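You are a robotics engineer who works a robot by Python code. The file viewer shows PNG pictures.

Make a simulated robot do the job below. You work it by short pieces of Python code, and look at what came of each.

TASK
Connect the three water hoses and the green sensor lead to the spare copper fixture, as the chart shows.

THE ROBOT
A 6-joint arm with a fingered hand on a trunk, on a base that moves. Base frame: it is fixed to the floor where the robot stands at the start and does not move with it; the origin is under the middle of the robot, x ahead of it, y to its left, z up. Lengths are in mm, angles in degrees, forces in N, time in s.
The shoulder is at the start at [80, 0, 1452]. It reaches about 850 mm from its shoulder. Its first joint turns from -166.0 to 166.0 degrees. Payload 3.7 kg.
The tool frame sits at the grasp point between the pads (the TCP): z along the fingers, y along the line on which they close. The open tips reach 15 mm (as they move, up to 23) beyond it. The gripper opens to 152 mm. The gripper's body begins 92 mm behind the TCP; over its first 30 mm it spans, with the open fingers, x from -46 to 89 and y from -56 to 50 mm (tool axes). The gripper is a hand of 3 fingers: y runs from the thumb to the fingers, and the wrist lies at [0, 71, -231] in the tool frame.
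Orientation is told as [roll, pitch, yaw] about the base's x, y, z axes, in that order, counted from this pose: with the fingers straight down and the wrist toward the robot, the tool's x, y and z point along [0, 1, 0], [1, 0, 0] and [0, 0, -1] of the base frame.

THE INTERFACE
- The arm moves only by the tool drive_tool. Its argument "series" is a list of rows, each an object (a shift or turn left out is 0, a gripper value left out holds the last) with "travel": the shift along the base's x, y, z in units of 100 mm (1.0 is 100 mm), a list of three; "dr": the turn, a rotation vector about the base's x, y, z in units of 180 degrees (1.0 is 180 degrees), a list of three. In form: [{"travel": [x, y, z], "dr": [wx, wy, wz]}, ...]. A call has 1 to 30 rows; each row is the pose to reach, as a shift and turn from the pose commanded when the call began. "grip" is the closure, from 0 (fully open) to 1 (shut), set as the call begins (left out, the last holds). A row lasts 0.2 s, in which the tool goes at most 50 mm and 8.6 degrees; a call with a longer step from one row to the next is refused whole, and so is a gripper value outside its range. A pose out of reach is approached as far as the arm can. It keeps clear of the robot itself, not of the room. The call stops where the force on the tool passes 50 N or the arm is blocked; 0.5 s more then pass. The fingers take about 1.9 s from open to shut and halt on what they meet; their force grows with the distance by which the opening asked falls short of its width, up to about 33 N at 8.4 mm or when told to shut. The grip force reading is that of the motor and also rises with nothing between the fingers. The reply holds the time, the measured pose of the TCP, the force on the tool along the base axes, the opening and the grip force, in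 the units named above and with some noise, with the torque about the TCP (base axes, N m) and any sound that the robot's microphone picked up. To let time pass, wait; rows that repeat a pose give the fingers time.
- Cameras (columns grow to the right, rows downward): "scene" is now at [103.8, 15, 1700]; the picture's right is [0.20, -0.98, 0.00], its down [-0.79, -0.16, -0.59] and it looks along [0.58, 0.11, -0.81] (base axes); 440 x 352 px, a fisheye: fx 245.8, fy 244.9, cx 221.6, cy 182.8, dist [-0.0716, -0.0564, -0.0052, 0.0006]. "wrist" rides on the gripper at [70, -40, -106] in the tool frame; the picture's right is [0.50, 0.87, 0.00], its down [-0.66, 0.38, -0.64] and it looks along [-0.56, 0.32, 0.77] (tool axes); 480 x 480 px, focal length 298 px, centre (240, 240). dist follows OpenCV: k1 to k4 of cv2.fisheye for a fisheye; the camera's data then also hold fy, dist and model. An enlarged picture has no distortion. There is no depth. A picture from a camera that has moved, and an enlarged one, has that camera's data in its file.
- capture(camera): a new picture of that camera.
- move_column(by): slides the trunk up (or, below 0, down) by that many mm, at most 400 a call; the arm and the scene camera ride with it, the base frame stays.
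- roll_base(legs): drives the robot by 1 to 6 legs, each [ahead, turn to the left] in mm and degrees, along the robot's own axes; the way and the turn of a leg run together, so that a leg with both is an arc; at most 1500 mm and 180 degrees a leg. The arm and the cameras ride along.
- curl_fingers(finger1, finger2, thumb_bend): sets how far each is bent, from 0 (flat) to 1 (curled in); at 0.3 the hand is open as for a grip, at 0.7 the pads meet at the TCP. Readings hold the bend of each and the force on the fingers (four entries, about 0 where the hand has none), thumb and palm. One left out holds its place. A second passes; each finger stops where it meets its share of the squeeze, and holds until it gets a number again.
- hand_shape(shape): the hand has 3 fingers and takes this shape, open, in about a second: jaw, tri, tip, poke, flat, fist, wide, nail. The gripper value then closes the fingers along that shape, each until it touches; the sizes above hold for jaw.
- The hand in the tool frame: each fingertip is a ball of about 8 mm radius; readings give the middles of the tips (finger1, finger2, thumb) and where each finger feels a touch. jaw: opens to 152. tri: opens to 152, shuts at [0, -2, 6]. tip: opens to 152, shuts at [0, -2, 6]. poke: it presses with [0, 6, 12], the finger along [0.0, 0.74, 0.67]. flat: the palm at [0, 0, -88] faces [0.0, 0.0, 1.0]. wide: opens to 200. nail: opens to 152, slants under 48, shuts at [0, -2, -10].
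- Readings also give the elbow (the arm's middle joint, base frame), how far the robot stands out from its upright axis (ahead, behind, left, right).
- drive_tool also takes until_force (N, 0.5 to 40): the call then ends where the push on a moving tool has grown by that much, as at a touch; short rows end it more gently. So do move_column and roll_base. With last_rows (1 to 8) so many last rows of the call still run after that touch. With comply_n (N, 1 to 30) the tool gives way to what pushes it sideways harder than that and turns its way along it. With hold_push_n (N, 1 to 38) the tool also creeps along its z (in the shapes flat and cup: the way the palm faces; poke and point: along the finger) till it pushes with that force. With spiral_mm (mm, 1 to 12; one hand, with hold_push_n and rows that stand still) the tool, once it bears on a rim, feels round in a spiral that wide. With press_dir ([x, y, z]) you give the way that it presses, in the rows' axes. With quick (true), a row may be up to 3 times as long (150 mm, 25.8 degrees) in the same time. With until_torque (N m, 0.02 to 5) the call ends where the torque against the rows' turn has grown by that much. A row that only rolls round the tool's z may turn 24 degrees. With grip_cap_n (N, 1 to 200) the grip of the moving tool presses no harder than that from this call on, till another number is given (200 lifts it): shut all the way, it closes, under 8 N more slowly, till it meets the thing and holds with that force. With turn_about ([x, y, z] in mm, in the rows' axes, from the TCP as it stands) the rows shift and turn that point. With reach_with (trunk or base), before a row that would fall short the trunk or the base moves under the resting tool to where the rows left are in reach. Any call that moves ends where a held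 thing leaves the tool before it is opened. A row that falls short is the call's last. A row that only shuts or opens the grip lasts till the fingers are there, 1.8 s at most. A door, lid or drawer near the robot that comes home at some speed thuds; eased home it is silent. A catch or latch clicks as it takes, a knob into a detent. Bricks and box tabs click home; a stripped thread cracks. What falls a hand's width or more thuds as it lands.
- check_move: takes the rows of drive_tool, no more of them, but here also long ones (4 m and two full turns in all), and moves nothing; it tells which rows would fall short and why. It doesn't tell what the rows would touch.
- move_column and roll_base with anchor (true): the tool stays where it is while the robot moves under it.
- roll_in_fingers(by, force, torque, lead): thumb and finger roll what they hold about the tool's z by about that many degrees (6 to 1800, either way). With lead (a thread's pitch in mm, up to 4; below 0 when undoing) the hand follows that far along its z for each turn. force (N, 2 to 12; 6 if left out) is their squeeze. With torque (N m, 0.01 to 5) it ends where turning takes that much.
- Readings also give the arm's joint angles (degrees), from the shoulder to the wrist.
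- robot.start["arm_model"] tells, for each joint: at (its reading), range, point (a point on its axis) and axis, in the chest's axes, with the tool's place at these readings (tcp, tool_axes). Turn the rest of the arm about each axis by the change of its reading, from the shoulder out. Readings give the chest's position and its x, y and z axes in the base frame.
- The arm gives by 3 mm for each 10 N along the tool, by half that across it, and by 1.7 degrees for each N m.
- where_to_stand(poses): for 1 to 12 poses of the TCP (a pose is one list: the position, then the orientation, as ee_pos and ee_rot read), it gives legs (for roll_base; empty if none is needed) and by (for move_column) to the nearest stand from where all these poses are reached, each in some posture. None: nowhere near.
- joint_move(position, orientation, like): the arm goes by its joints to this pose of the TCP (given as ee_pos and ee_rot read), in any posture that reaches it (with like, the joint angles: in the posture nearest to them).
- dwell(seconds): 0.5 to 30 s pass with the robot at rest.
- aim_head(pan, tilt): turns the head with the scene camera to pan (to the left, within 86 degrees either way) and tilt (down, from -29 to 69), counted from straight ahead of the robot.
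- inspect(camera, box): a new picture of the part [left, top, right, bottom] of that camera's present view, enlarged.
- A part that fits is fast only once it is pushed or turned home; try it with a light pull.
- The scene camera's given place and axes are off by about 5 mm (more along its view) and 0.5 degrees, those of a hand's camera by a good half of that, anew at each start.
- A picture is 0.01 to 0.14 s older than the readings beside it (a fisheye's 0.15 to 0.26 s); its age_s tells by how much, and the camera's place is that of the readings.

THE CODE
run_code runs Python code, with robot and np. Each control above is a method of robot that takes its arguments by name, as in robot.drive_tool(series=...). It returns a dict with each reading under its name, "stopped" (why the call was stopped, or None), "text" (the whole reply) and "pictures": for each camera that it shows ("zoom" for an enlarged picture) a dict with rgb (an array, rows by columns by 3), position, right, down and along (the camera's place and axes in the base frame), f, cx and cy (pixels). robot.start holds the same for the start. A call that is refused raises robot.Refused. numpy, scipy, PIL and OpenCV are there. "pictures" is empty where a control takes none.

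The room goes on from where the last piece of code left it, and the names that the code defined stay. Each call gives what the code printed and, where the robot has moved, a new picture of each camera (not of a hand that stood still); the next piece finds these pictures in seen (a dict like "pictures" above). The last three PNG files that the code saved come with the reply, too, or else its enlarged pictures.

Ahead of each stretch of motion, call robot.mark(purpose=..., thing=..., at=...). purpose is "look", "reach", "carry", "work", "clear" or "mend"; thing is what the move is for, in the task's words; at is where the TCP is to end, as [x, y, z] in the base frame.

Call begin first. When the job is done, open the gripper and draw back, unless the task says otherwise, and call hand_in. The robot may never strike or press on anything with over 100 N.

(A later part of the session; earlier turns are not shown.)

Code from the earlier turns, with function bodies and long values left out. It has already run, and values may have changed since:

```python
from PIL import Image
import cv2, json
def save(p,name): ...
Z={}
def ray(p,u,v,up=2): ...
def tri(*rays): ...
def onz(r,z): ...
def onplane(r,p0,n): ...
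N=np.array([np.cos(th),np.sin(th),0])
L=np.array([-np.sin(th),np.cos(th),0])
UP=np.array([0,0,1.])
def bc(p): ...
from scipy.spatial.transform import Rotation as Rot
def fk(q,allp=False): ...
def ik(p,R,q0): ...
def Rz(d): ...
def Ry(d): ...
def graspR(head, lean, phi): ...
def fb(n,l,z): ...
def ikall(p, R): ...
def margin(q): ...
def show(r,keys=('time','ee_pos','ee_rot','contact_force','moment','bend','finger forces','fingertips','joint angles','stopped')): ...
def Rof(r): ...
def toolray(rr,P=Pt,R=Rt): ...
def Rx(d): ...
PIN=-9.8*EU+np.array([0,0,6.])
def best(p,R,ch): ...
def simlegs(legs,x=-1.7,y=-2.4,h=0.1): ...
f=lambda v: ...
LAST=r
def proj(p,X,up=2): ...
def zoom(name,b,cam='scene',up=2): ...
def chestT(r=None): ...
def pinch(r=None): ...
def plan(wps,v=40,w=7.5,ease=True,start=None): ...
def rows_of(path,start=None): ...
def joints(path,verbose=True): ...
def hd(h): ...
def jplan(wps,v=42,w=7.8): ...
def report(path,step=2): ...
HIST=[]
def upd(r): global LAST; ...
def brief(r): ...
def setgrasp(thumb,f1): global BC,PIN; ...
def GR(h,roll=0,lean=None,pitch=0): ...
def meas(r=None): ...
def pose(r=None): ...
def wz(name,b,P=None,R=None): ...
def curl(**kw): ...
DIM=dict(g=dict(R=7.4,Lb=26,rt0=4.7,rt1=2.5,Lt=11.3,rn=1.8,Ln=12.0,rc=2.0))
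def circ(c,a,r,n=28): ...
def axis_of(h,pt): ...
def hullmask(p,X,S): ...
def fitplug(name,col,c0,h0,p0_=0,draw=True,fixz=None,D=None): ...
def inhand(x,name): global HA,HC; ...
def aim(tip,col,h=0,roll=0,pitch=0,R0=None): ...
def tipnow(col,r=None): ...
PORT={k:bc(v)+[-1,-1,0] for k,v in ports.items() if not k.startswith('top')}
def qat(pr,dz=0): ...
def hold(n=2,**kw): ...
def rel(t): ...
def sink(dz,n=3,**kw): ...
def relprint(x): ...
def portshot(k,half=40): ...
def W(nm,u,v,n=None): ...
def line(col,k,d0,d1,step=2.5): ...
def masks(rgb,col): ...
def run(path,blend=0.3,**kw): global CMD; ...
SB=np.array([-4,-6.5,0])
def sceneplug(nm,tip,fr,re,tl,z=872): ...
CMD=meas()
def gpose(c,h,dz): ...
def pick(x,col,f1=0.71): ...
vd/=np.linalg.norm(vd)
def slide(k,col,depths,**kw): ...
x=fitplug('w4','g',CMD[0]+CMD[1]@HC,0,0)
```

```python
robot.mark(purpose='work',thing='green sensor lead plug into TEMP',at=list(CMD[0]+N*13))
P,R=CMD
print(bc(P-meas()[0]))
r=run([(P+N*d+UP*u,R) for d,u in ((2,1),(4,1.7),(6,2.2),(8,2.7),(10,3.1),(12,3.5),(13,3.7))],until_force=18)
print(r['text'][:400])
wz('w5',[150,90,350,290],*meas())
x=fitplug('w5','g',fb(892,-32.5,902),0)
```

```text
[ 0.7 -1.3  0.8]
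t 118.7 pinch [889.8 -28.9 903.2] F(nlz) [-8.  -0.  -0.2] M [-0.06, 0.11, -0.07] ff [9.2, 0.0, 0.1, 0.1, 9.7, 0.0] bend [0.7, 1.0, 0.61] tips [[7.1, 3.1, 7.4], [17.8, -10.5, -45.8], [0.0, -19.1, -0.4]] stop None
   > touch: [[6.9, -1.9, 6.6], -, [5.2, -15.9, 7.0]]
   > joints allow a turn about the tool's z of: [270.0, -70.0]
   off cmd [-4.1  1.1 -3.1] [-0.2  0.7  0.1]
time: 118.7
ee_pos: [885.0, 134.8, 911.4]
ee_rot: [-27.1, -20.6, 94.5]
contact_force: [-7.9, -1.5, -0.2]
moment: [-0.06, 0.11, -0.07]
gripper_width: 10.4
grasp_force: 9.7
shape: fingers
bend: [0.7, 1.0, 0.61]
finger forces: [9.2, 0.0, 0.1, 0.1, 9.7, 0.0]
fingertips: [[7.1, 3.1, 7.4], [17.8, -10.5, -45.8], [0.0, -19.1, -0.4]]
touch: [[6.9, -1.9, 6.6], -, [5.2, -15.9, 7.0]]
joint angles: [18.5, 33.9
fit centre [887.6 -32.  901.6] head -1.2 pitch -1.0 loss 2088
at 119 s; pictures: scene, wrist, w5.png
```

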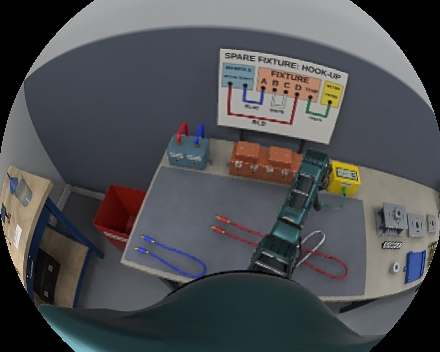

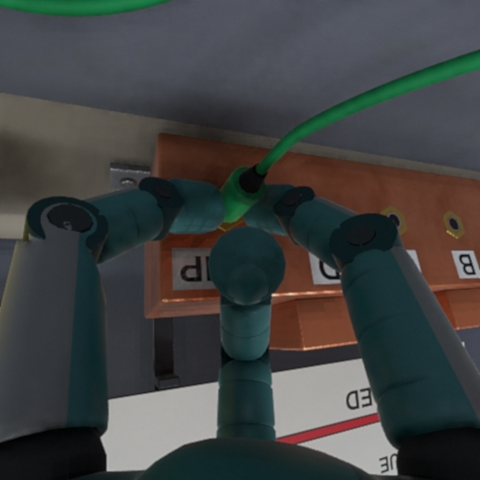

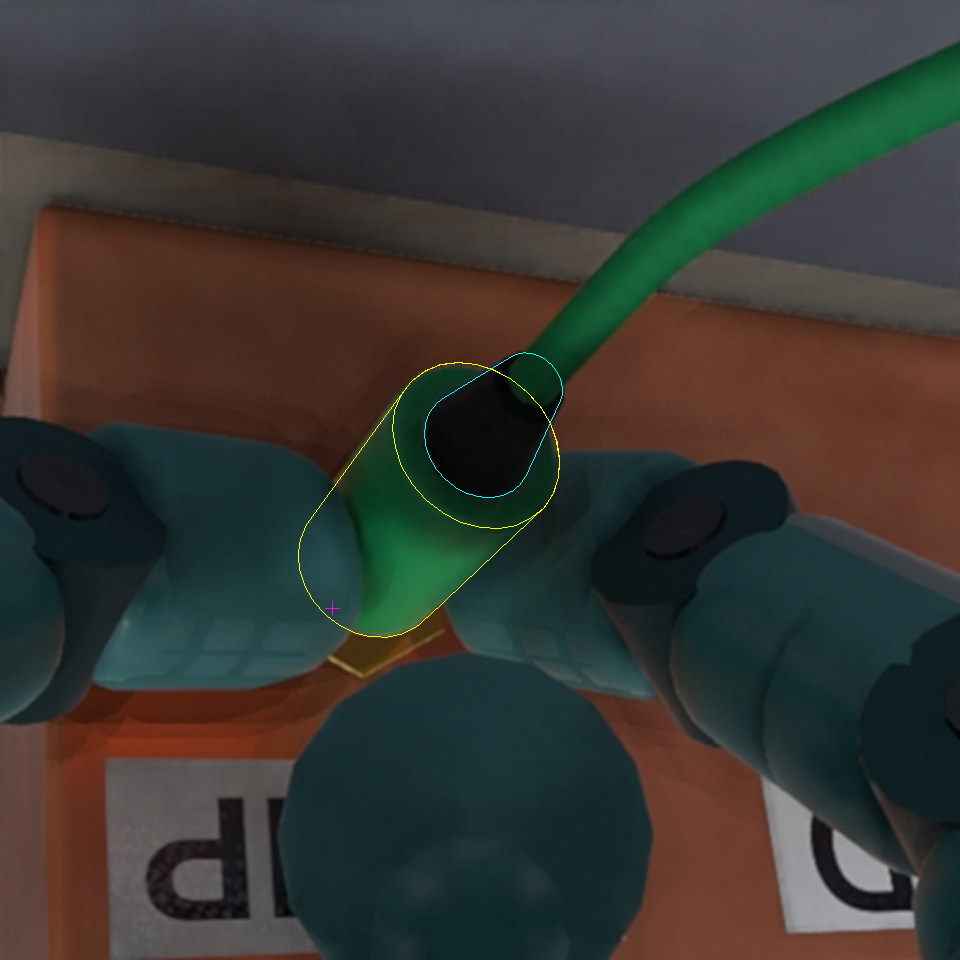

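```python
for i,r in enumerate(HIST):
    if 'bend' in r and 'ee_pos' in r:
        P,R=meas(r);pp=bc(P+R@PIN)
        if pp[0]>840 and pp[1]<-180:
            tips=[bc(P+R@np.array(t)) for t in r['fingertips']]
            print(i,r['time'],pp,'F',bc(np.array(r.get('mean force',r['contact_force']))),r['bend'],r['finger forces'][0],r['finger forces'][4],'f1',tips[0],'th',tips[2],'snap' if 'snap' in r['text'] else '', np.array(r['ee_rot']))
P,R=meas();print([bc(P+R@np.array(t)) for t in LAST['fingertips']])
```

```text
29 59.7 [ 846.9 -221.5  903.2] F [ 0.1 -0.4 -0.1] [0.7, 0.94, 0.68] 11.5 12.2 f1 [ 849.  -211.9  904.8] th [ 851.7 -232.   904.5]  [-39.9 -13.7  84.3]
30 61.4 [ 846.3 -221.1  879.8] F [-0.1  0.   0.9] [0.71, 0.94, 0.68] 11.8 12.7 f1 [ 849.4 -213.6  883.3] th [ 849.3 -233.1  879.3]  [-30.1 -16.3  76.9]
31 62.4 [ 846.2 -221.1  880.3] F [-0.2 -0.   0.1] [0.6, 1.0, 0.58] 0.0 0.1 f1 [ 842.3 -196.7  875.7] th [ 842.1 -242.8  880.1]  [-29.9 -16.1  77. ]
32 63.3 [ 846.3 -219.2  881.9] F [ 0.  -0.1 -0.1] [0.61, 1.0, 0.61] 0.0 0.0 f1 [ 842.4 -196.8  877.9] th [ 843.5 -236.   884.5]  [-29.9 -16.1  77. ]
33 65.1 [ 852.  -221.   873.7] F [0.1 0.5 0.9] [0.61, 1.0, 0.62] 1.4 0.0 f1 [ 849.8 -197.9  873.5] th [ 848.2 -237.3  872.3]  [-24.3 -23.7  70.6]
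34 66.4 [ 852.1 -220.6  873.6] F [-0.4  0.4  1.2] [0.68, 1.0, 0.61] 2.6 1.0 f1 [ 857.7 -210.1  873. ] th [ 848.3 -236.9  872.2]  [-24.3 -23.7  70.6]
35 68.0 [ 851.8 -220.   896.5] F [-0.4  0.5 -0.7] [0.67, 1.0, 0.61] 5.0 5.0 f1 [ 859.5 -209.8  895.1] th [ 848.2 -235.1  898.8]  [-24.3 -23.5  70.7]
36 69.6 [ 871.4 -220.   903.3] F [ 0.1 -0.2 -0.5] [0.67, 1.0, 0.61] 5.1 5.0 f1 [ 874.7 -208.2  899.5] th [ 873.7 -234.5  908.9]  [-27.4 -11.7  94. ]
37 72.5 [ 890.8 -217.5  902.9] F [-2.1  2.2 -0.3] [0.69, 1.0, 0.59] 3.2 1.8 f1 [ 894.1 -208.5  900.7] th [ 891.8 -234.7  910.2]  [-27.3 -11.8  94. ]
38 74.3 [ 884.2 -218.5  903.5] F [-0.9  0.7  1.3] [0.7, 1.0, 0.61] 1.6 0.0 f1 [ 890.2 -210.9  903.7] th [ 886.2 -233.   910.9]  [-27.3 -11.7  93.9]
39 75.2 [ 886.1 -219.2  902.2] F [-0.3  0.3  0.1] [0.6, 1.0, 0.58] 0.0 0.0 f1 [ 876.1 -198.6  897. ] th [ 889.  -242.   904.1]  [-27.3 -11.7  94. ]
40 76.7 [ 869.7 -218.4  887.4] F [-1.   0.8 -0.2] [0.6, 1.0, 0.58] 0.0 0.0 f1 [ 867.3 -192.9  886.3] th [ 864.  -241.6  883.6]  [-29.  -24.9  75. ]
41 77.6 [ 869.6 -218.6  887.4] F [-0.2  0.  -0. ] [0.61, 1.0, 0.61] 0.0 0.0 f1 [ 868.6 -195.7  885.8] th [ 866.5 -235.5  886.8]  [-29.  -24.9  75. ]
42 79.4 [ 869.8 -218.5  874.1] F [-0.1  0.4  0.4] [0.61, 1.0, 0.61] 0.1 0.0 f1 [ 867.8 -194.9  873.6] th [ 866.7 -235.3  873.5]  [-29.  -24.9  75. ]
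43 80.6 [ 869.8 -218.4  873.8] F [0.  0.1 0.2] [0.72, 1.0, 0.58] 3.5 3.8 f1 [ 875.  -213.7  878.3] th [ 865.7 -238.9  872. ]  [-29.  -24.9  75. ]
44 81.9 [ 859.8 -217.3  885.1] F [ 0.3 -0.8  0.2] [0.7, 1.0, 0.61] 5.7 6.0 f1 [ 864.4 -209.2  886.7] th [ 856.1 -233.1  886.4]  [-29.1 -24.9  75. ]
45 82.8 [ 860.1 -217.4  885.2] F [-0.1 -0.3 -0.2] [0.66, 1.0, 0.67] 11.5 13.2 f1 [ 865.8 -204.7  885.3] th [ 861.9 -228.1  884.5]  [-28.9 -24.9  75.1]
46 84.0 [ 868.9 -221.7  905.8] F [ 0.2 -0.3 -0.6] [0.69, 1.0, 0.67] 12.0 11.5 f1 [ 873.7 -211.8  905.7] th [ 870.8 -232.9  904.8]  [-30.8 -19.2  76.3]
47 85.9 [ 877.6 -221.8  909.5] F [-2.7 -0.2  0.7] [0.69, 1.0, 0.67] 11.0 9.9 f1 [ 881.7 -211.7  909.2] th [ 880.1 -232.9  908.4]  [-28.4 -18.2  79.1]
48 87.6 [ 887.3 -222.8  909.6] F [-4.6 -0.4  1.9] [0.68, 1.0, 0.67] 10.4 9.4 f1 [ 891.4 -212.6  909.3] th [ 890.6 -234.1  910.1]  [-28.4 -18.2  79.1]
49 88.8 [ 891.  -221.4  909.2] F [-1.2  0.3  0.5] [0.61, 1.0, 0.61] 0.0 0.1 f1 [ 886.3 -199.2  906.7] th [ 889.4 -240.1  909.1]  [-28.6 -18.3  79.2]
50 89.9 [ 864.9 -221.5  901.6] F [ 0.3  0.6 -0.5] [0.61, 1.0, 0.61] 0.0 0.0 f1 [ 860.1 -199.2  899.1] th [ 863.2 -240.2  901.5]  [-28.6 -18.3  79.2]
51 90.4 [ 861.1 -221.7  901.6] F [-0.   1.   1.1] [0.61, 1.0, 0.61] 0.0 0.0 f1 [ 856.3 -199.5  899.1] th [ 859.4 -240.4  901.5]  [-28.6 -18.3  79.2]
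52 91.2 [ 861.4 -221.8  901.1] F [0.2 0.1 0.2] [0.69, 1.0, 0.66] 0.3 0.1 f1 [ 865.  -212.4  902.3] th [ 863.4 -231.2  904.6]  [-28.5 -18.4  79.2]
53 93.6 [ 879.5 -222.5  907.8] F [0.9 1.7 1.8] [0.69, 1.0, 0.62] 1.6 0.0 f1 [ 882.5 -212.3  907.5] th [ 878.  -237.5  911.2]  [-29.3 -18.3  79.5]
54 94.6 [ 879.5 -222.4  906.1] F [-0.2  0.2  0.9] [0.63, 1.0, 0.62] 0.0 0.0 f1 [ 877.  -203.2  903.9] th [ 878.6 -238.7  907.9]  [-29.2 -18.3  79.5]
55 95.7 [ 860.8 -223.2  897. ] F [-0.7  0.1 -0.8] [0.63, 1.0, 0.62] 0.0 0.1 f1 [ 858.2 -204.   894.8] th [ 859.8 -239.5  898.8]  [-29.2 -18.3  79.5]
56 96.2 [ 863.6 -223.1  898.7] F [ 0.2 -0.3  0.5] [0.63, 1.0, 0.62] 0.0 0.1 f1 [ 861.1 -203.9  896.6] th [ 862.7 -239.5  900.7]  [-29.3 -18.3  79.5]
57 97.1 [ 861.6 -224.5  898.8] F [-1.2 -0.3  0.2] [0.68, 1.0, 0.69] 9.9 12.3 f1 [ 864.2 -213.5  897.7] th [ 866.5 -230.9  901.9]  [-29.1 -18.3  79.1]
58 98.2 [ 863.  -225.6  898.2] F [-12.1  -2.    0.1] [0.67, 1.0, 0.69] 10.1 14.9 f1 [ 865.6 -214.6  897.2] th [ 866.9 -231.   902.2]  [-28.6 -18.3  78.9]
59 99.7 [ 865.1 -226.8  897.7] F [-17.   -1.5   1.7] [0.67, 1.0, 0.68] 11.7 14.7 f1 [ 867.6 -215.8  896.7] th [ 867.9 -232.1  903.4]  [-28.3 -18.   78.9]
60 101.0 [ 868.6 -226.8  901.6] F [-13.7  -3.5  -1.8] [0.67, 1.0, 0.69] 11.7 17.4 f1 [ 871.6 -214.4  899.8] th [ 871.5 -232.1  907.4] snap [-28.3 -18.2  78.7]
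61 102.5 [ 865.1 -226.9  900.1] F [ 6.   0.6 -0.4] [0.67, 1.0, 0.69] 11.3 14.4 f1 [ 868.  -214.6  898.3] th [ 869.  -230.4  907.6]  [-29.4 -18.5  79.5]
62 103.6 [ 862.8 -227.3  901.1] F [1.5 0.5 0.1] [0.61, 1.0, 0.61] 0.0 0.1 f1 [ 858.8 -204.2  898.1] th [ 860.9 -245.7  901.6]  [-29.2 -18.3  79.3]
[array([892.5, -20.5, 903.3]), array([856.1, -44.6, 938.3]), array([892.8, -45.1, 905. ])]
at 119 s; pictures: none, as the robot has not moved
```

```python
RT=Rof(HIST[56])   # hand orientation of the tail grip that worked
print(np.degrees(Rot.from_matrix(RT@GR(0,-4).T).as_rotvec()))
tgt=fb(863.0,-34.2,900.3)
robot.mark(purpose='work',thing='green sensor lead plug into TEMP',at=list(tgt-RT@PIN))
curl(finger1=0.625,thumb_bend=0.595)
r=run(plan([(tgt,RT)],v=12,w=5))
wz('w5',[150,90,350,290])
x=fitplug('w5','g',fb(888,-32,902),0);relprint(x)
```

```text
[-2.6  1.2 -1.9]
t 120.0 pinch [894.  -28.9 905.3] F(nlz) [-2.  -0.2  0.3] M [-0.03, 0.04, 0.01] ff [0.1, 0.0, 0.0, 0.0, 0.1, 0.0] bend [0.62, 1.0, 0.6] tips [[20.5, 11.4, 5.8], [17.8, -10.5, -45.8], [0.2, -20.0, -0.9]] stop None
t 121.5 pinch [862.1 -32.2 898.9] F(nlz) [ 0.2 -0.2  0.4] M [0.01, -0.03, 0.0] ff [0.0, 0.0, 0.0, 0.0, 0.0, 0.1] bend [0.62, 1.0, 0.6] tips [[20.5, 11.4, 5.8], [17.8, -10.5, -45.8], [-0.7, -22.0, 0.1]] stop None
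   > joints allow a turn about the tool's z of: [50.0, -90.0]
   off cmd [-0.9  2.  -1.5] [-0.1  0.1  0.1]
fit centre [889.1 -32.3 901.9] head -3.2 pitch 3.1 loss 1385
tips rel plug [array([-31. ,  17.6,  -4.6]), array([-61.5,  -9. ,  32.6]), array([-26.9, -21.9,  -0.5])]
at 121 s; pictures: scene, wrist, w5.png
```

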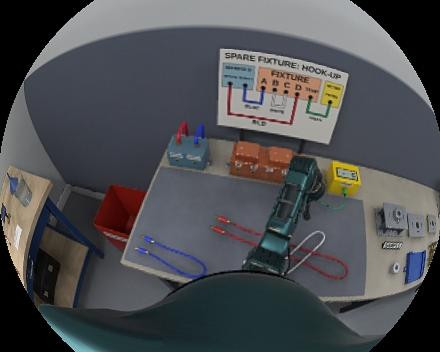

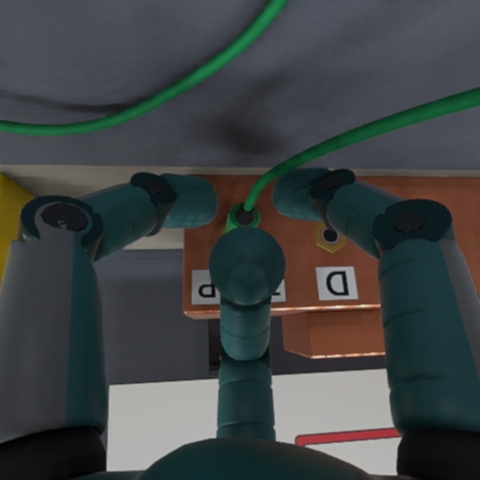

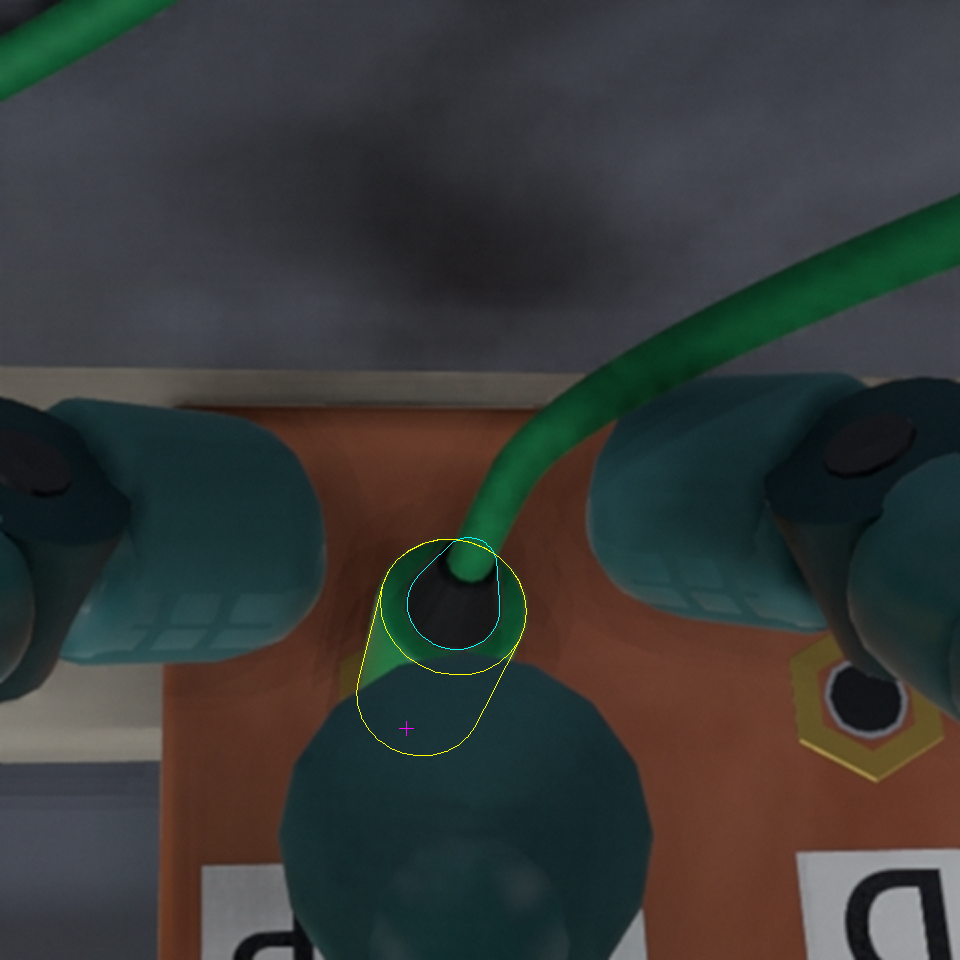

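```python
print('D hole',W('w5',866,699),'hex top',W('w5',877,780))
r=curl(finger1=0.73,thumb_bend=0.69)
P,R=meas();print([bc(P+R@np.array(t)) for t in LAST['fingertips']])
wz('w5',[150,90,350,290],*meas())
x=fitplug('w5','g',fb(888,-32,902),0);relprint(x)
```

```text
D hole [906.   22.6 902.5] hex top [906.   22.7 912.8]
t 122.5 pinch [861.3 -33.5 899.5] F(nlz) [-1.9 -0.1  0.2] M [0.0, 0.01, -0.04] ff [8.9, 0.1, 0.0, 0.0, 10.2, 0.0] bend [0.68, 1.0, 0.69] tips [[10.4, 5.8, 6.4], [17.8, -10.5, -45.8], [-0.2, -7.3, 2.4]] stop None
   > touch: [[7.4, 0.8, 7.3], -, [2.3, -3.0, 7.3]]
[array([864. , -22.4, 899.4]), array([824.1, -37.8, 934.3]), array([865.4, -39.1, 903.5])]
fit centre [893.7 -31.1 899.6] head -3.0 pitch 2.7 loss 138
tips rel plug [array([-28.6,   7.2,   0.2]), array([-66.2, -10.2,  34.9]), array([-26.2,  -9.5,   4.4])]
at 123 s; pictures: scene, wrist, w5.png
```

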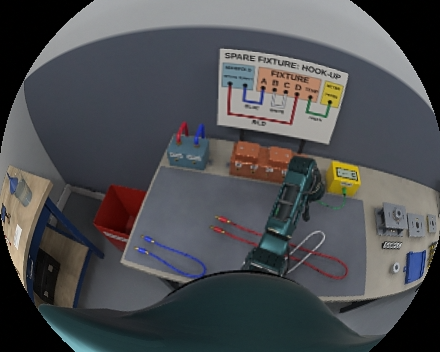

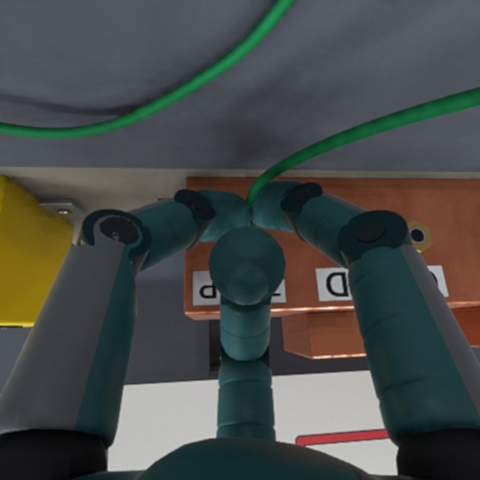

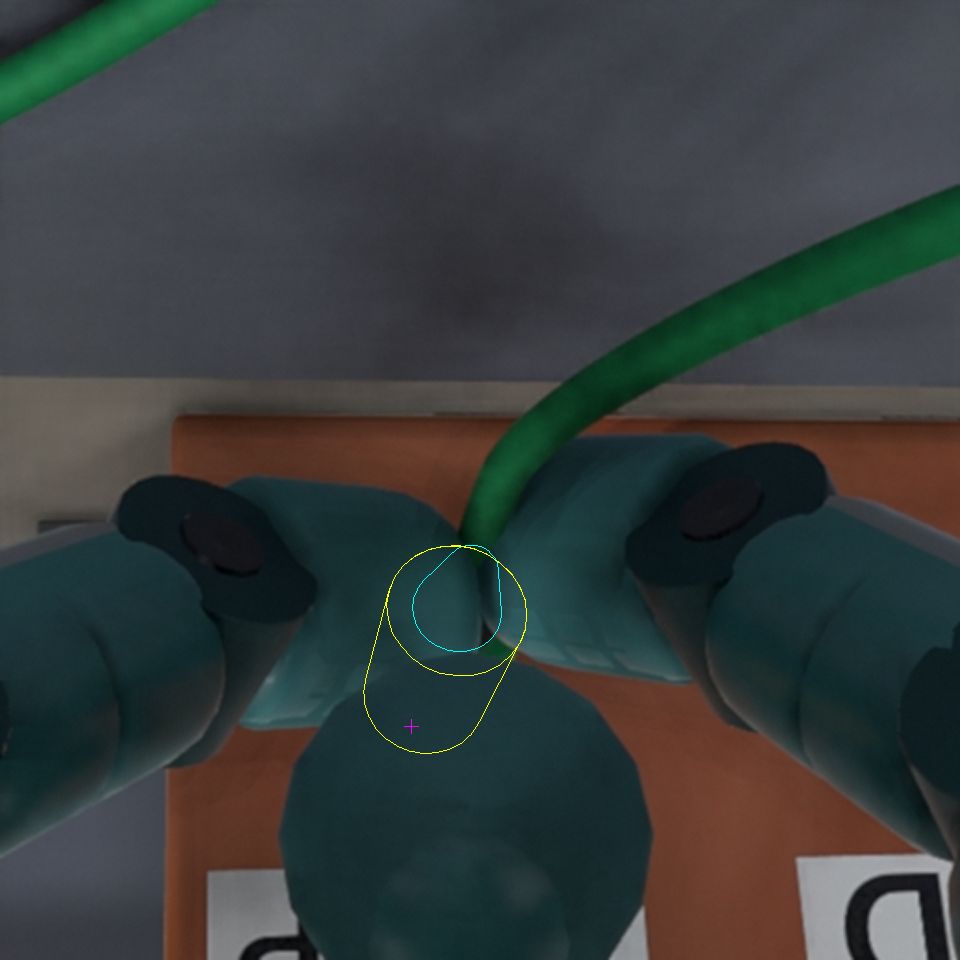

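```python
P,R=CMD
r=run([(P+N*d+UP*u+L*l,R) for d,u,l in ((3,.7,0),(6,1.4,0),(9,2,0),(11.5,2.6,0),(14,3.1,0),(16,3.5,0),(17,3.7,0))],until_force=22)
P,R=meas();print([bc(P+R@np.array(t)) for t in LAST['fingertips']])
```

```text
t 124.2 pinch [867.9 -34.9 901.2] F(nlz) [-19.7  -1.3  -1.6] M [-0.05, 0.18, -0.09] ff [10.5, 0.1, 0.0, 0.0, 19.2, 0.0] bend [0.68, 1.0, 0.69] tips [[10.4, 5.8, 6.4], [17.8, -10.5, -45.8], [-0.1, -6.6, 0.4]] stop None
   > touch: [[7.9, 1.0, 6.9], -, [-1.7, -3.7, 9.1]]
   > joints allow a turn about the tool's z of: [60.0, -90.0]
   > heard: snap
   off cmd [-11.6  -1.3  -2.5] [-0.2  1.4 -0.2]
[array([870.6, -23.8, 901.1]), array([831.3, -39. , 936.7]), array([871.2, -40. , 907. ])]
at 124 s; pictures: scene, wrist
```

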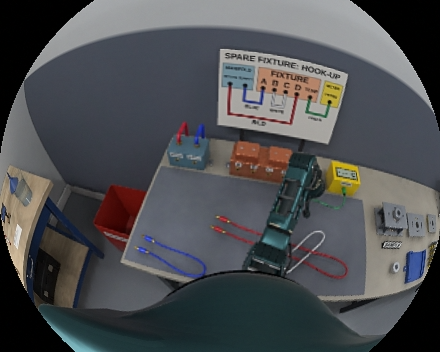

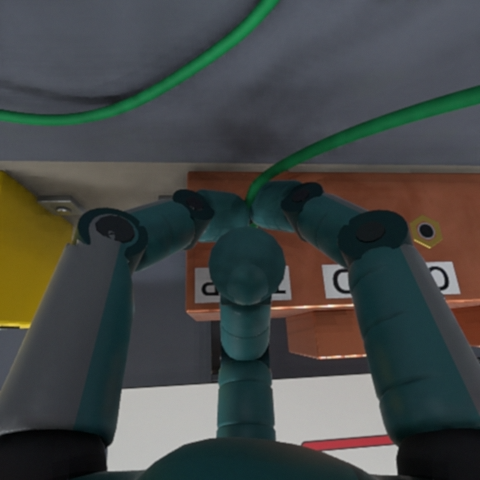

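```python
def tug(d=6):
    P,R=CMD;Pm,Rm=meas();Pe=Pm-N*d
    return run([(P+(Pe-P)*f,R) for f in (.35,.7,.9,1,1)])
r=tug()
P,R=meas();print([bc(P+R@np.array(t)) for t in LAST['fingertips']])
if bc(np.array(r.get('mean force',r['contact_force'])))[0]>3:
    robot.mark(purpose='clear',thing='green sensor lead plug in TEMP',at=list(CMD[0]))
    curl(finger1=0.615,thumb_bend=0.6)
    wz('w5',[150,90,350,290],*meas())
    zoom('s1',[120,190,380,300])
```

```text
t 125.2 pinch [865.5 -33.8 900.5] F(nlz) [ 4.2 -1.5 -0.5] M [-0.01, -0.02, -0.06] ff [10.0, 0.0, 0.1, 0.0, 13.2, 0.0] bend [0.68, 1.0, 0.69] tips [[10.4, 5.8, 6.4], [17.8, -10.5, -45.8], [0.0, -6.3, 1.2]] stop None
   > touch: [[6.9, 1.5, 7.1], -, [2.5, -3.4, 8.8]]
   > joints allow a turn about the tool's z of: [50.0, -90.0]
   off cmd [ 3.5  1.2 -0.6] [-0.1  0.1  0.1]
[array([868.2, -22.6, 900.4]), array([828.2, -38. , 935.2]), array([869.2, -38.5, 905.7])]
t 126.3 pinch [863.3 -34.8 900. ] F(nlz) [ 1.2  0.1 -0.2] M [-0.02, -0.01, 0.03] ff [0.0, 0.0, 0.0, 0.0, 0.0, 0.1] bend [0.61, 1.0, 0.61] tips [[23.8, 13.4, 5.6], [17.8, -10.5, -45.8], [0.0, -21.0, 1.2]] stop None
at 126 s; pictures: scene, wrist, w5.png, s1.png
```

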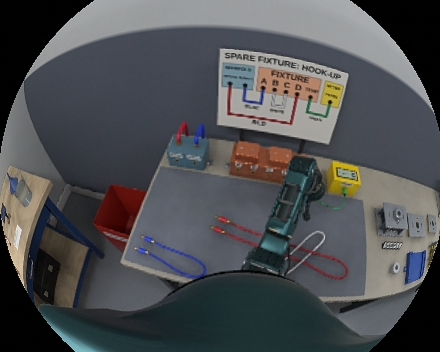

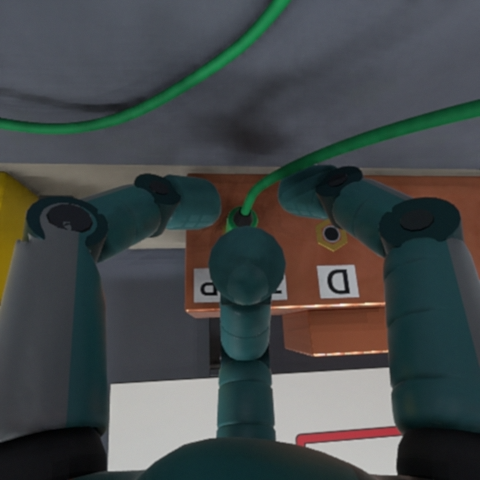

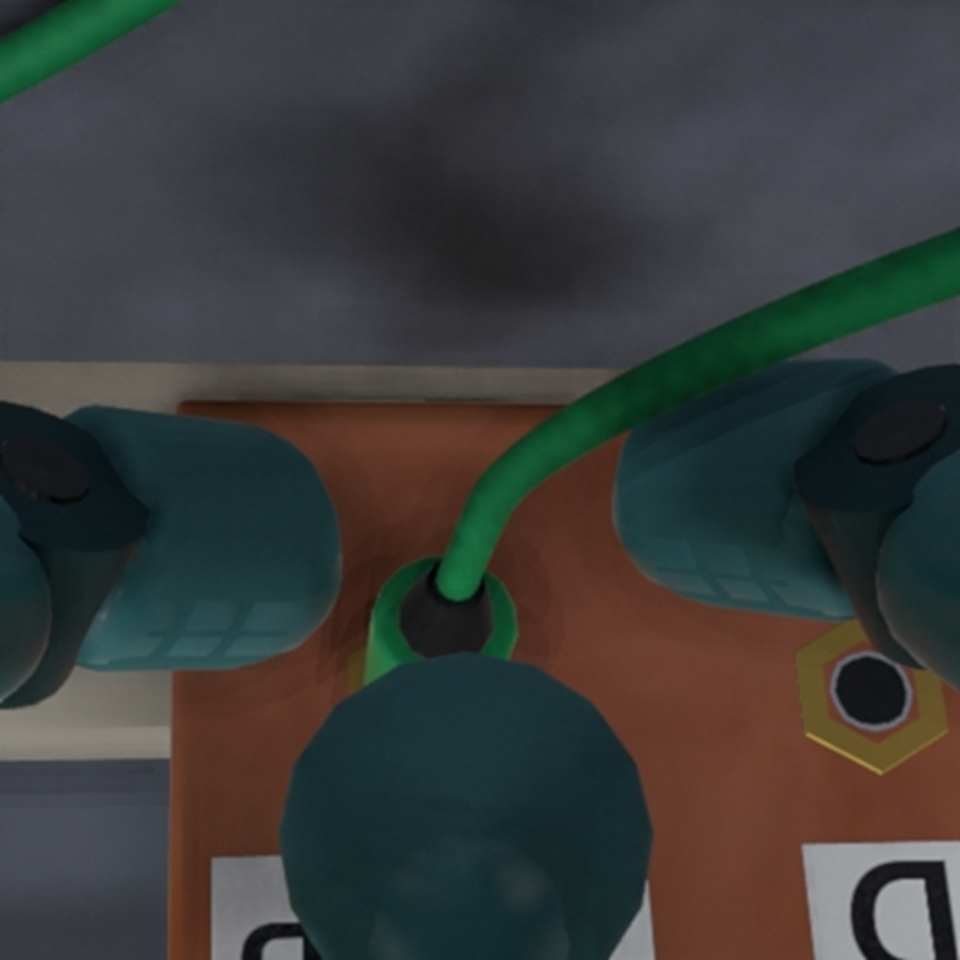

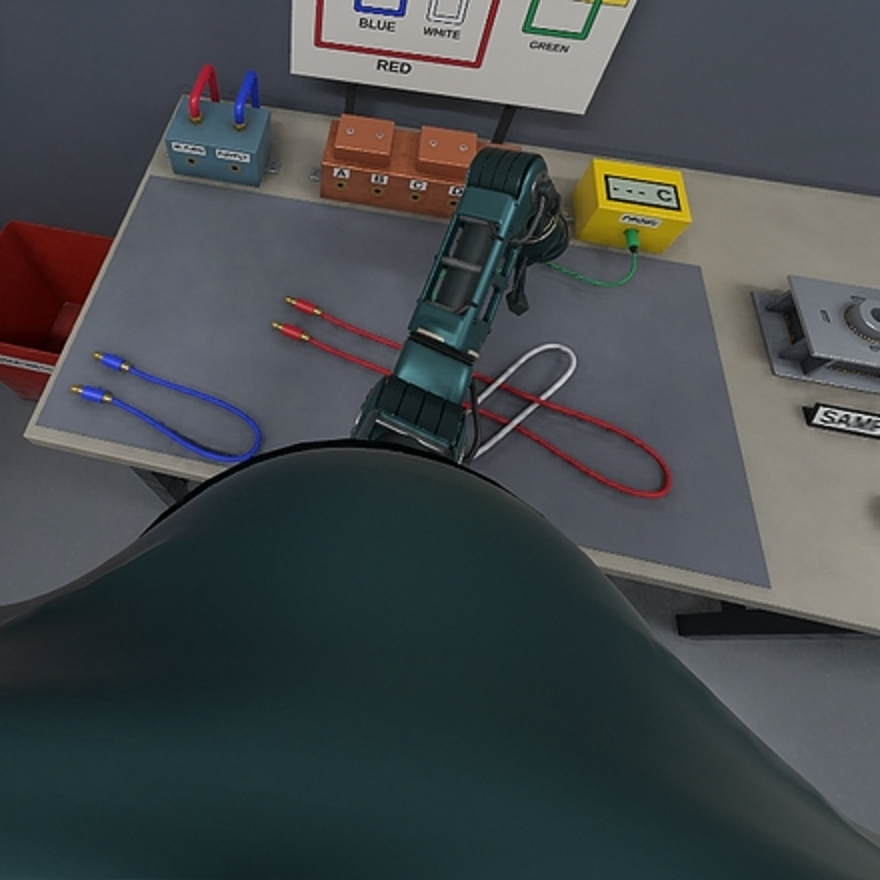

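```python
PORT['D']=np.array([906,22.6,902.5])
DIM['h']=dict(R=7.6,Lb=26.4,rt0=5,rt1=4,Lt=10,rn=4,Ln=15.5,rc=3.3)
zoom('s2',[195,198,255,248])
zoom('s3',[270,220,360,290])
c=fb(716.6,200.6,872);h=78
print(qat(gpose(c,h,16)),qat(gpose(c,h,0)))
P,R=CMD;p=P+R@PIN
path=plan([(p+UP*28-N*6,R),(fb(800,60,945),GR(35)),(gpose(c,h,42)[0],GR(h-4)),gpose(c,h,16)],v=45,w=8)
joints(path);report(path)
```

```text
[   5.   11.    0.  111.   11.  -95. -134.] [   5.   10.    0.  108.   11.  -92. -135.]
rows 13 min margin 11.3 max step [4. 3. 0. 5. 5. 3. 7.] end [   5.   11.    0.  111.   11.  -95. -134.]
[858.6 -35.3 921.8] cam [737.6 -46.9 973.6]
[837.4 -14.3 939.4] cam [722.7 -55.7 990.3]
[814.8  32.  944.4] cam [714.8 -39.5 992.7]
[786.6  82.  944.4] cam [708.5 -14.  990.6]
[745.  149.6 937. ] cam [694.3  36.7 983.2]
[717.1 194.5 919.7] cam [697.3  72.3 965.9]
[716.2 196.1 889. ] cam [711.2  72.4 935.3]
[716.2 196.1 889. ] cam [711.2  72.4 935.3]
at 126 s; pictures: s2.png, s3.png
```

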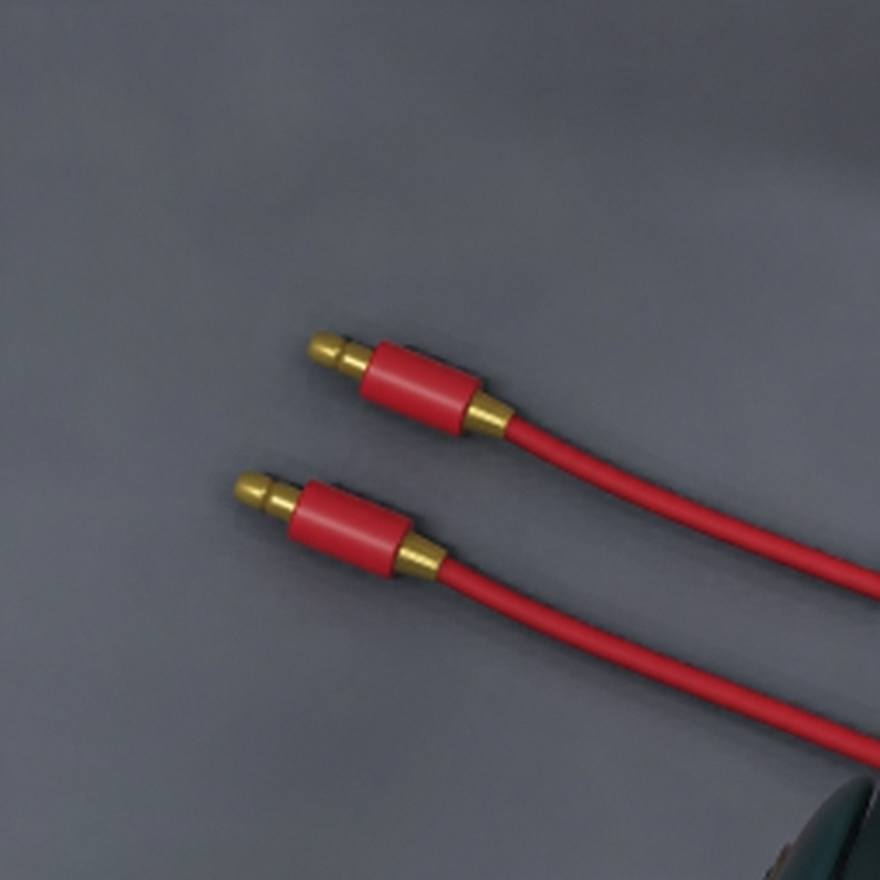

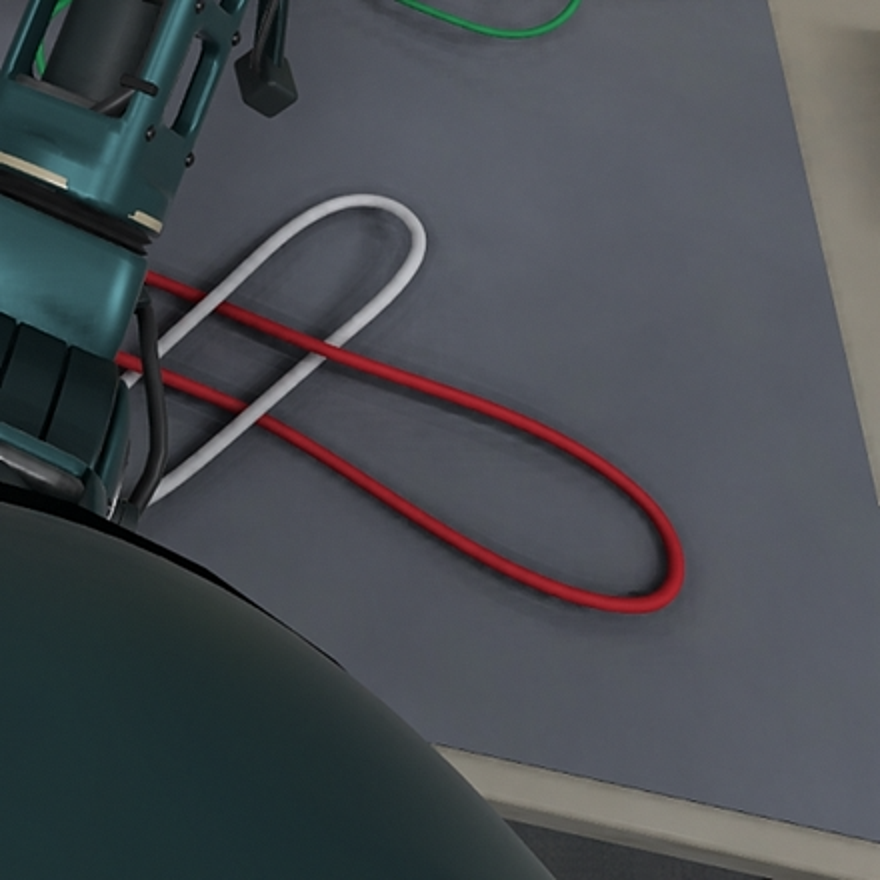

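```python
c,h=sceneplug('s2',(308,345),(371,364),(471,406),(508,424))
c2,h2=sceneplug('s2',(235,486),(299,504),(402,548),(442,566))
P,R=CMD;p=P+R@PIN
path=plan([(p+UP*28-N*6,R),(fb(800,60,945),GR(35)),(gpose(c,h,42)[0],GR(h-4)),gpose(c,h,16)],v=45,w=8)
robot.mark(purpose='reach',thing='red hose plug',at=list(path[-1][0]))
r=run(path)
wz('w3',[170,100,330,260]);x=fitplug('w3','r',c,h);relprint(x)
```

```text
[717.  200.6 872. ] 78.1 [16.1 26.4  9.9]
[677.8 209.4 872. ] 79.2 [15.8 26.5 10.3]
t 129.3 pinch [718.5 195.4 887.6] F(nlz) [-0.2  0.8 -0.3] M [0.0, 0.0, -0.03] ff [0.1, 0.0, 0.1, 0.0, 0.1, 0.0] bend [0.61, 1.0, 0.61] tips [[23.8, 13.4, 5.6], [17.8, -10.5, -45.8], [0.0, -21.0, 1.2]] stop None
   > joints allow a turn about the tool's z of: [30.0, -30.0]
   off cmd [ 2.  -0.8 -1.3] [ 0.1  0.2 -0.1]
fit centre [716.7 208.8 868.8] head 75.4 pitch 1.9 loss 5368
tips rel plug [array([-18.8,  19.9,  19.1]), array([-48.3, -14.6,  52.5]), array([-11.6, -21.5,  18.4])]
at 129 s; pictures: scene, wrist, w3.png
```

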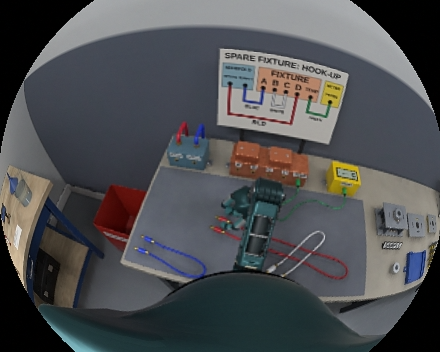

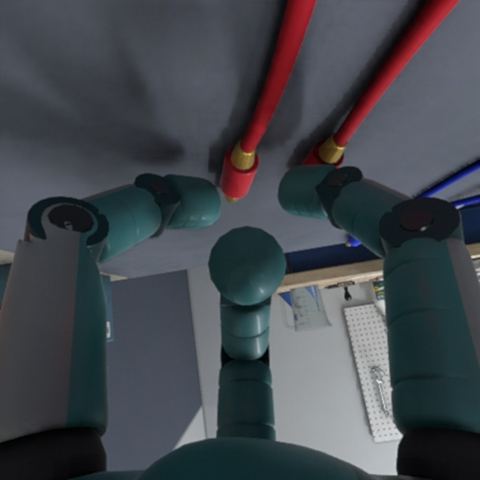

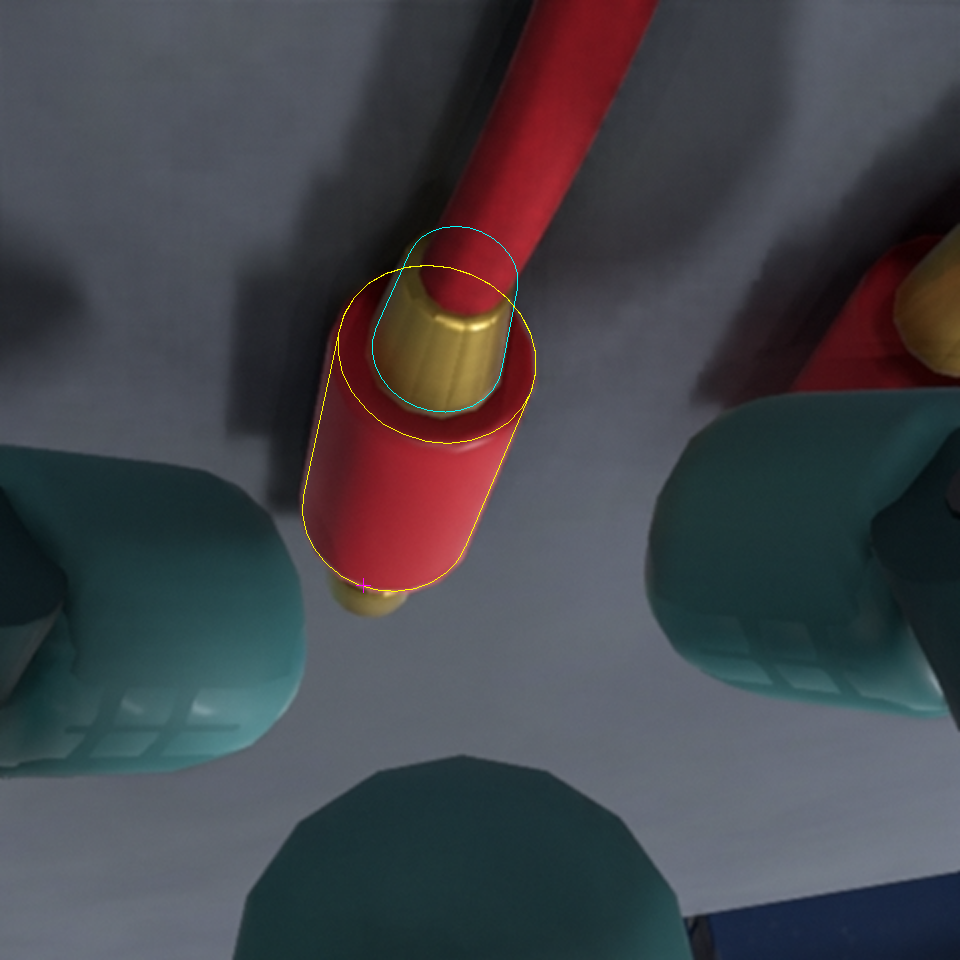

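```python
p=zoom('s2',[200,180,270,240])
P,R=meas()
im=np.array(Image.open('s2.png')).copy()
for t in LAST['fingertips']:
    X=P+R@np.array(t)-fb(*SB)
    uv,z=proj(p,X);rad=8/float(np.ravel(z)[0])*p['f']*2
    cv2.circle(im,tuple(int(a) for a in uv[0]),int(rad),(255,255,0),1)
Image.fromarray(im).save('s2.png')
for RR in (7.2,7.4,7.6):
    D=dict(DIM['h']);D.update(R=RR,rt0=RR*0.66,rt1=RR*.47,rc=RR*.43)
    fitplug('w3','r',c,h,D=D,draw=False)
```

```text
fit centre [716.6 201.6 872.3] head 76.2 pitch 0.1 loss 4864
fit centre [716.6 205.2 870.5] head 75.9 pitch 0.9 loss 5030
fit centre [716.7 208.2 869.1] head 75.4 pitch 1.6 loss 5173
at 129 s; pictures: s2.png
```

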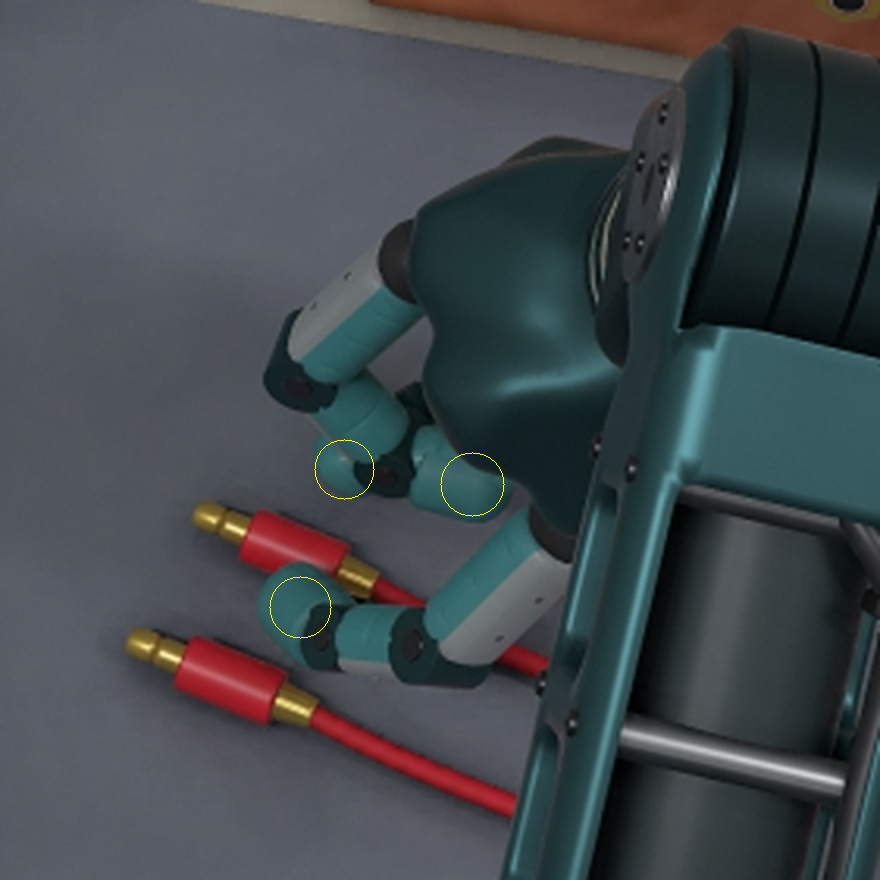

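```python
DIM['h'].update(R=7.2,rt0=4.75,rt1=3.4,rc=3.1)
x=fitplug('w3','r',c,h)
x[3]=77
robot.mark(purpose='reach',thing='red hose plug',at=list(gpose(x[:3],x[3],0)[0]-GR(x[3])@PIN))
pick(x,'r');r=curl(finger1=0.71,thumb_bend=0.615)
wz('w4',[170,120,330,280]);x=fitplug('w4','r',x[:3],x[3]);relprint(x);inhand(x,'w4')
```

```text
fit centre [716.5 201.5 872.3] head 76.2 pitch 0.1 loss 4893
t 131.0 pinch [715.8 197.4 872.7] F(nlz) [0.1 0.8 0.9] M [-0.03, 0.01, 0.01] ff [0.8, 0.0, 0.1, 0.1, 0.0, 0.1] bend [0.61, 1.0, 0.6] tips [[22.2, 13.1, 5.8], [17.8, -10.5, -45.8], [0.1, -19.4, -2.0]] stop stopped in row 5: the force on the tool changed by as much as was asked; the commanded pose now lies on the row's line, as far along as the tool got
   > touch: [[24.4, 9.1, 14.6], -, -]
   > joints allow a turn about the tool's z of: [40.0, -30.0]
   > stopped in row 5: the force on the tool changed by as much as was asked; the commanded pose now lies on the row's line, as far along as the tool got
   off cmd [-0.2  0.4  2.7] [-0.1  0.3  0.2]
t 132.0 pinch [715.8 197.5 872.4] F(nlz) [ 0.1 -0.   0.2] M [0.0, 0.0, -0.01] ff [0.1, 0.1, 0.0, 0.0, 0.0, 0.1] bend [0.66, 1.0, 0.62] tips [[13.4, 8.0, 7.5], [17.8, -10.5, -45.8], [0.6, -20.6, 0.6]] stop None
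t 133.1 pinch [715.9 197.5 872.4] F(nlz) [ 0.1 -0.1  0.1] M [0.0, -0.03, 0.05] ff [9.9, 0.0, 0.0, 0.0, 10.4, 0.0] bend [0.72, 1.0, 0.59] tips [[3.7, 1.9, 4.1], [17.8, -10.5, -45.8], [0.1, -21.7, -1.5]] stop None
   > touch: [[2.9, -2.7, 3.9], -, [0.8, -16.9, 0.6]]
fit centre [723.5 198.9 874.4] head 62.1 pitch 0.4 loss 6096
tips rel plug [array([-1.2, 11.5,  2.6]), array([-39.2, -12.7,  31. ]), array([ -2.6, -12.6,  -1.4])]
in hand: off [ 3.2 -7.3  1.8] yaw -15.1 pitch 0.6
at 134 s; pictures: scene, wrist, w3.png, w4.png
```

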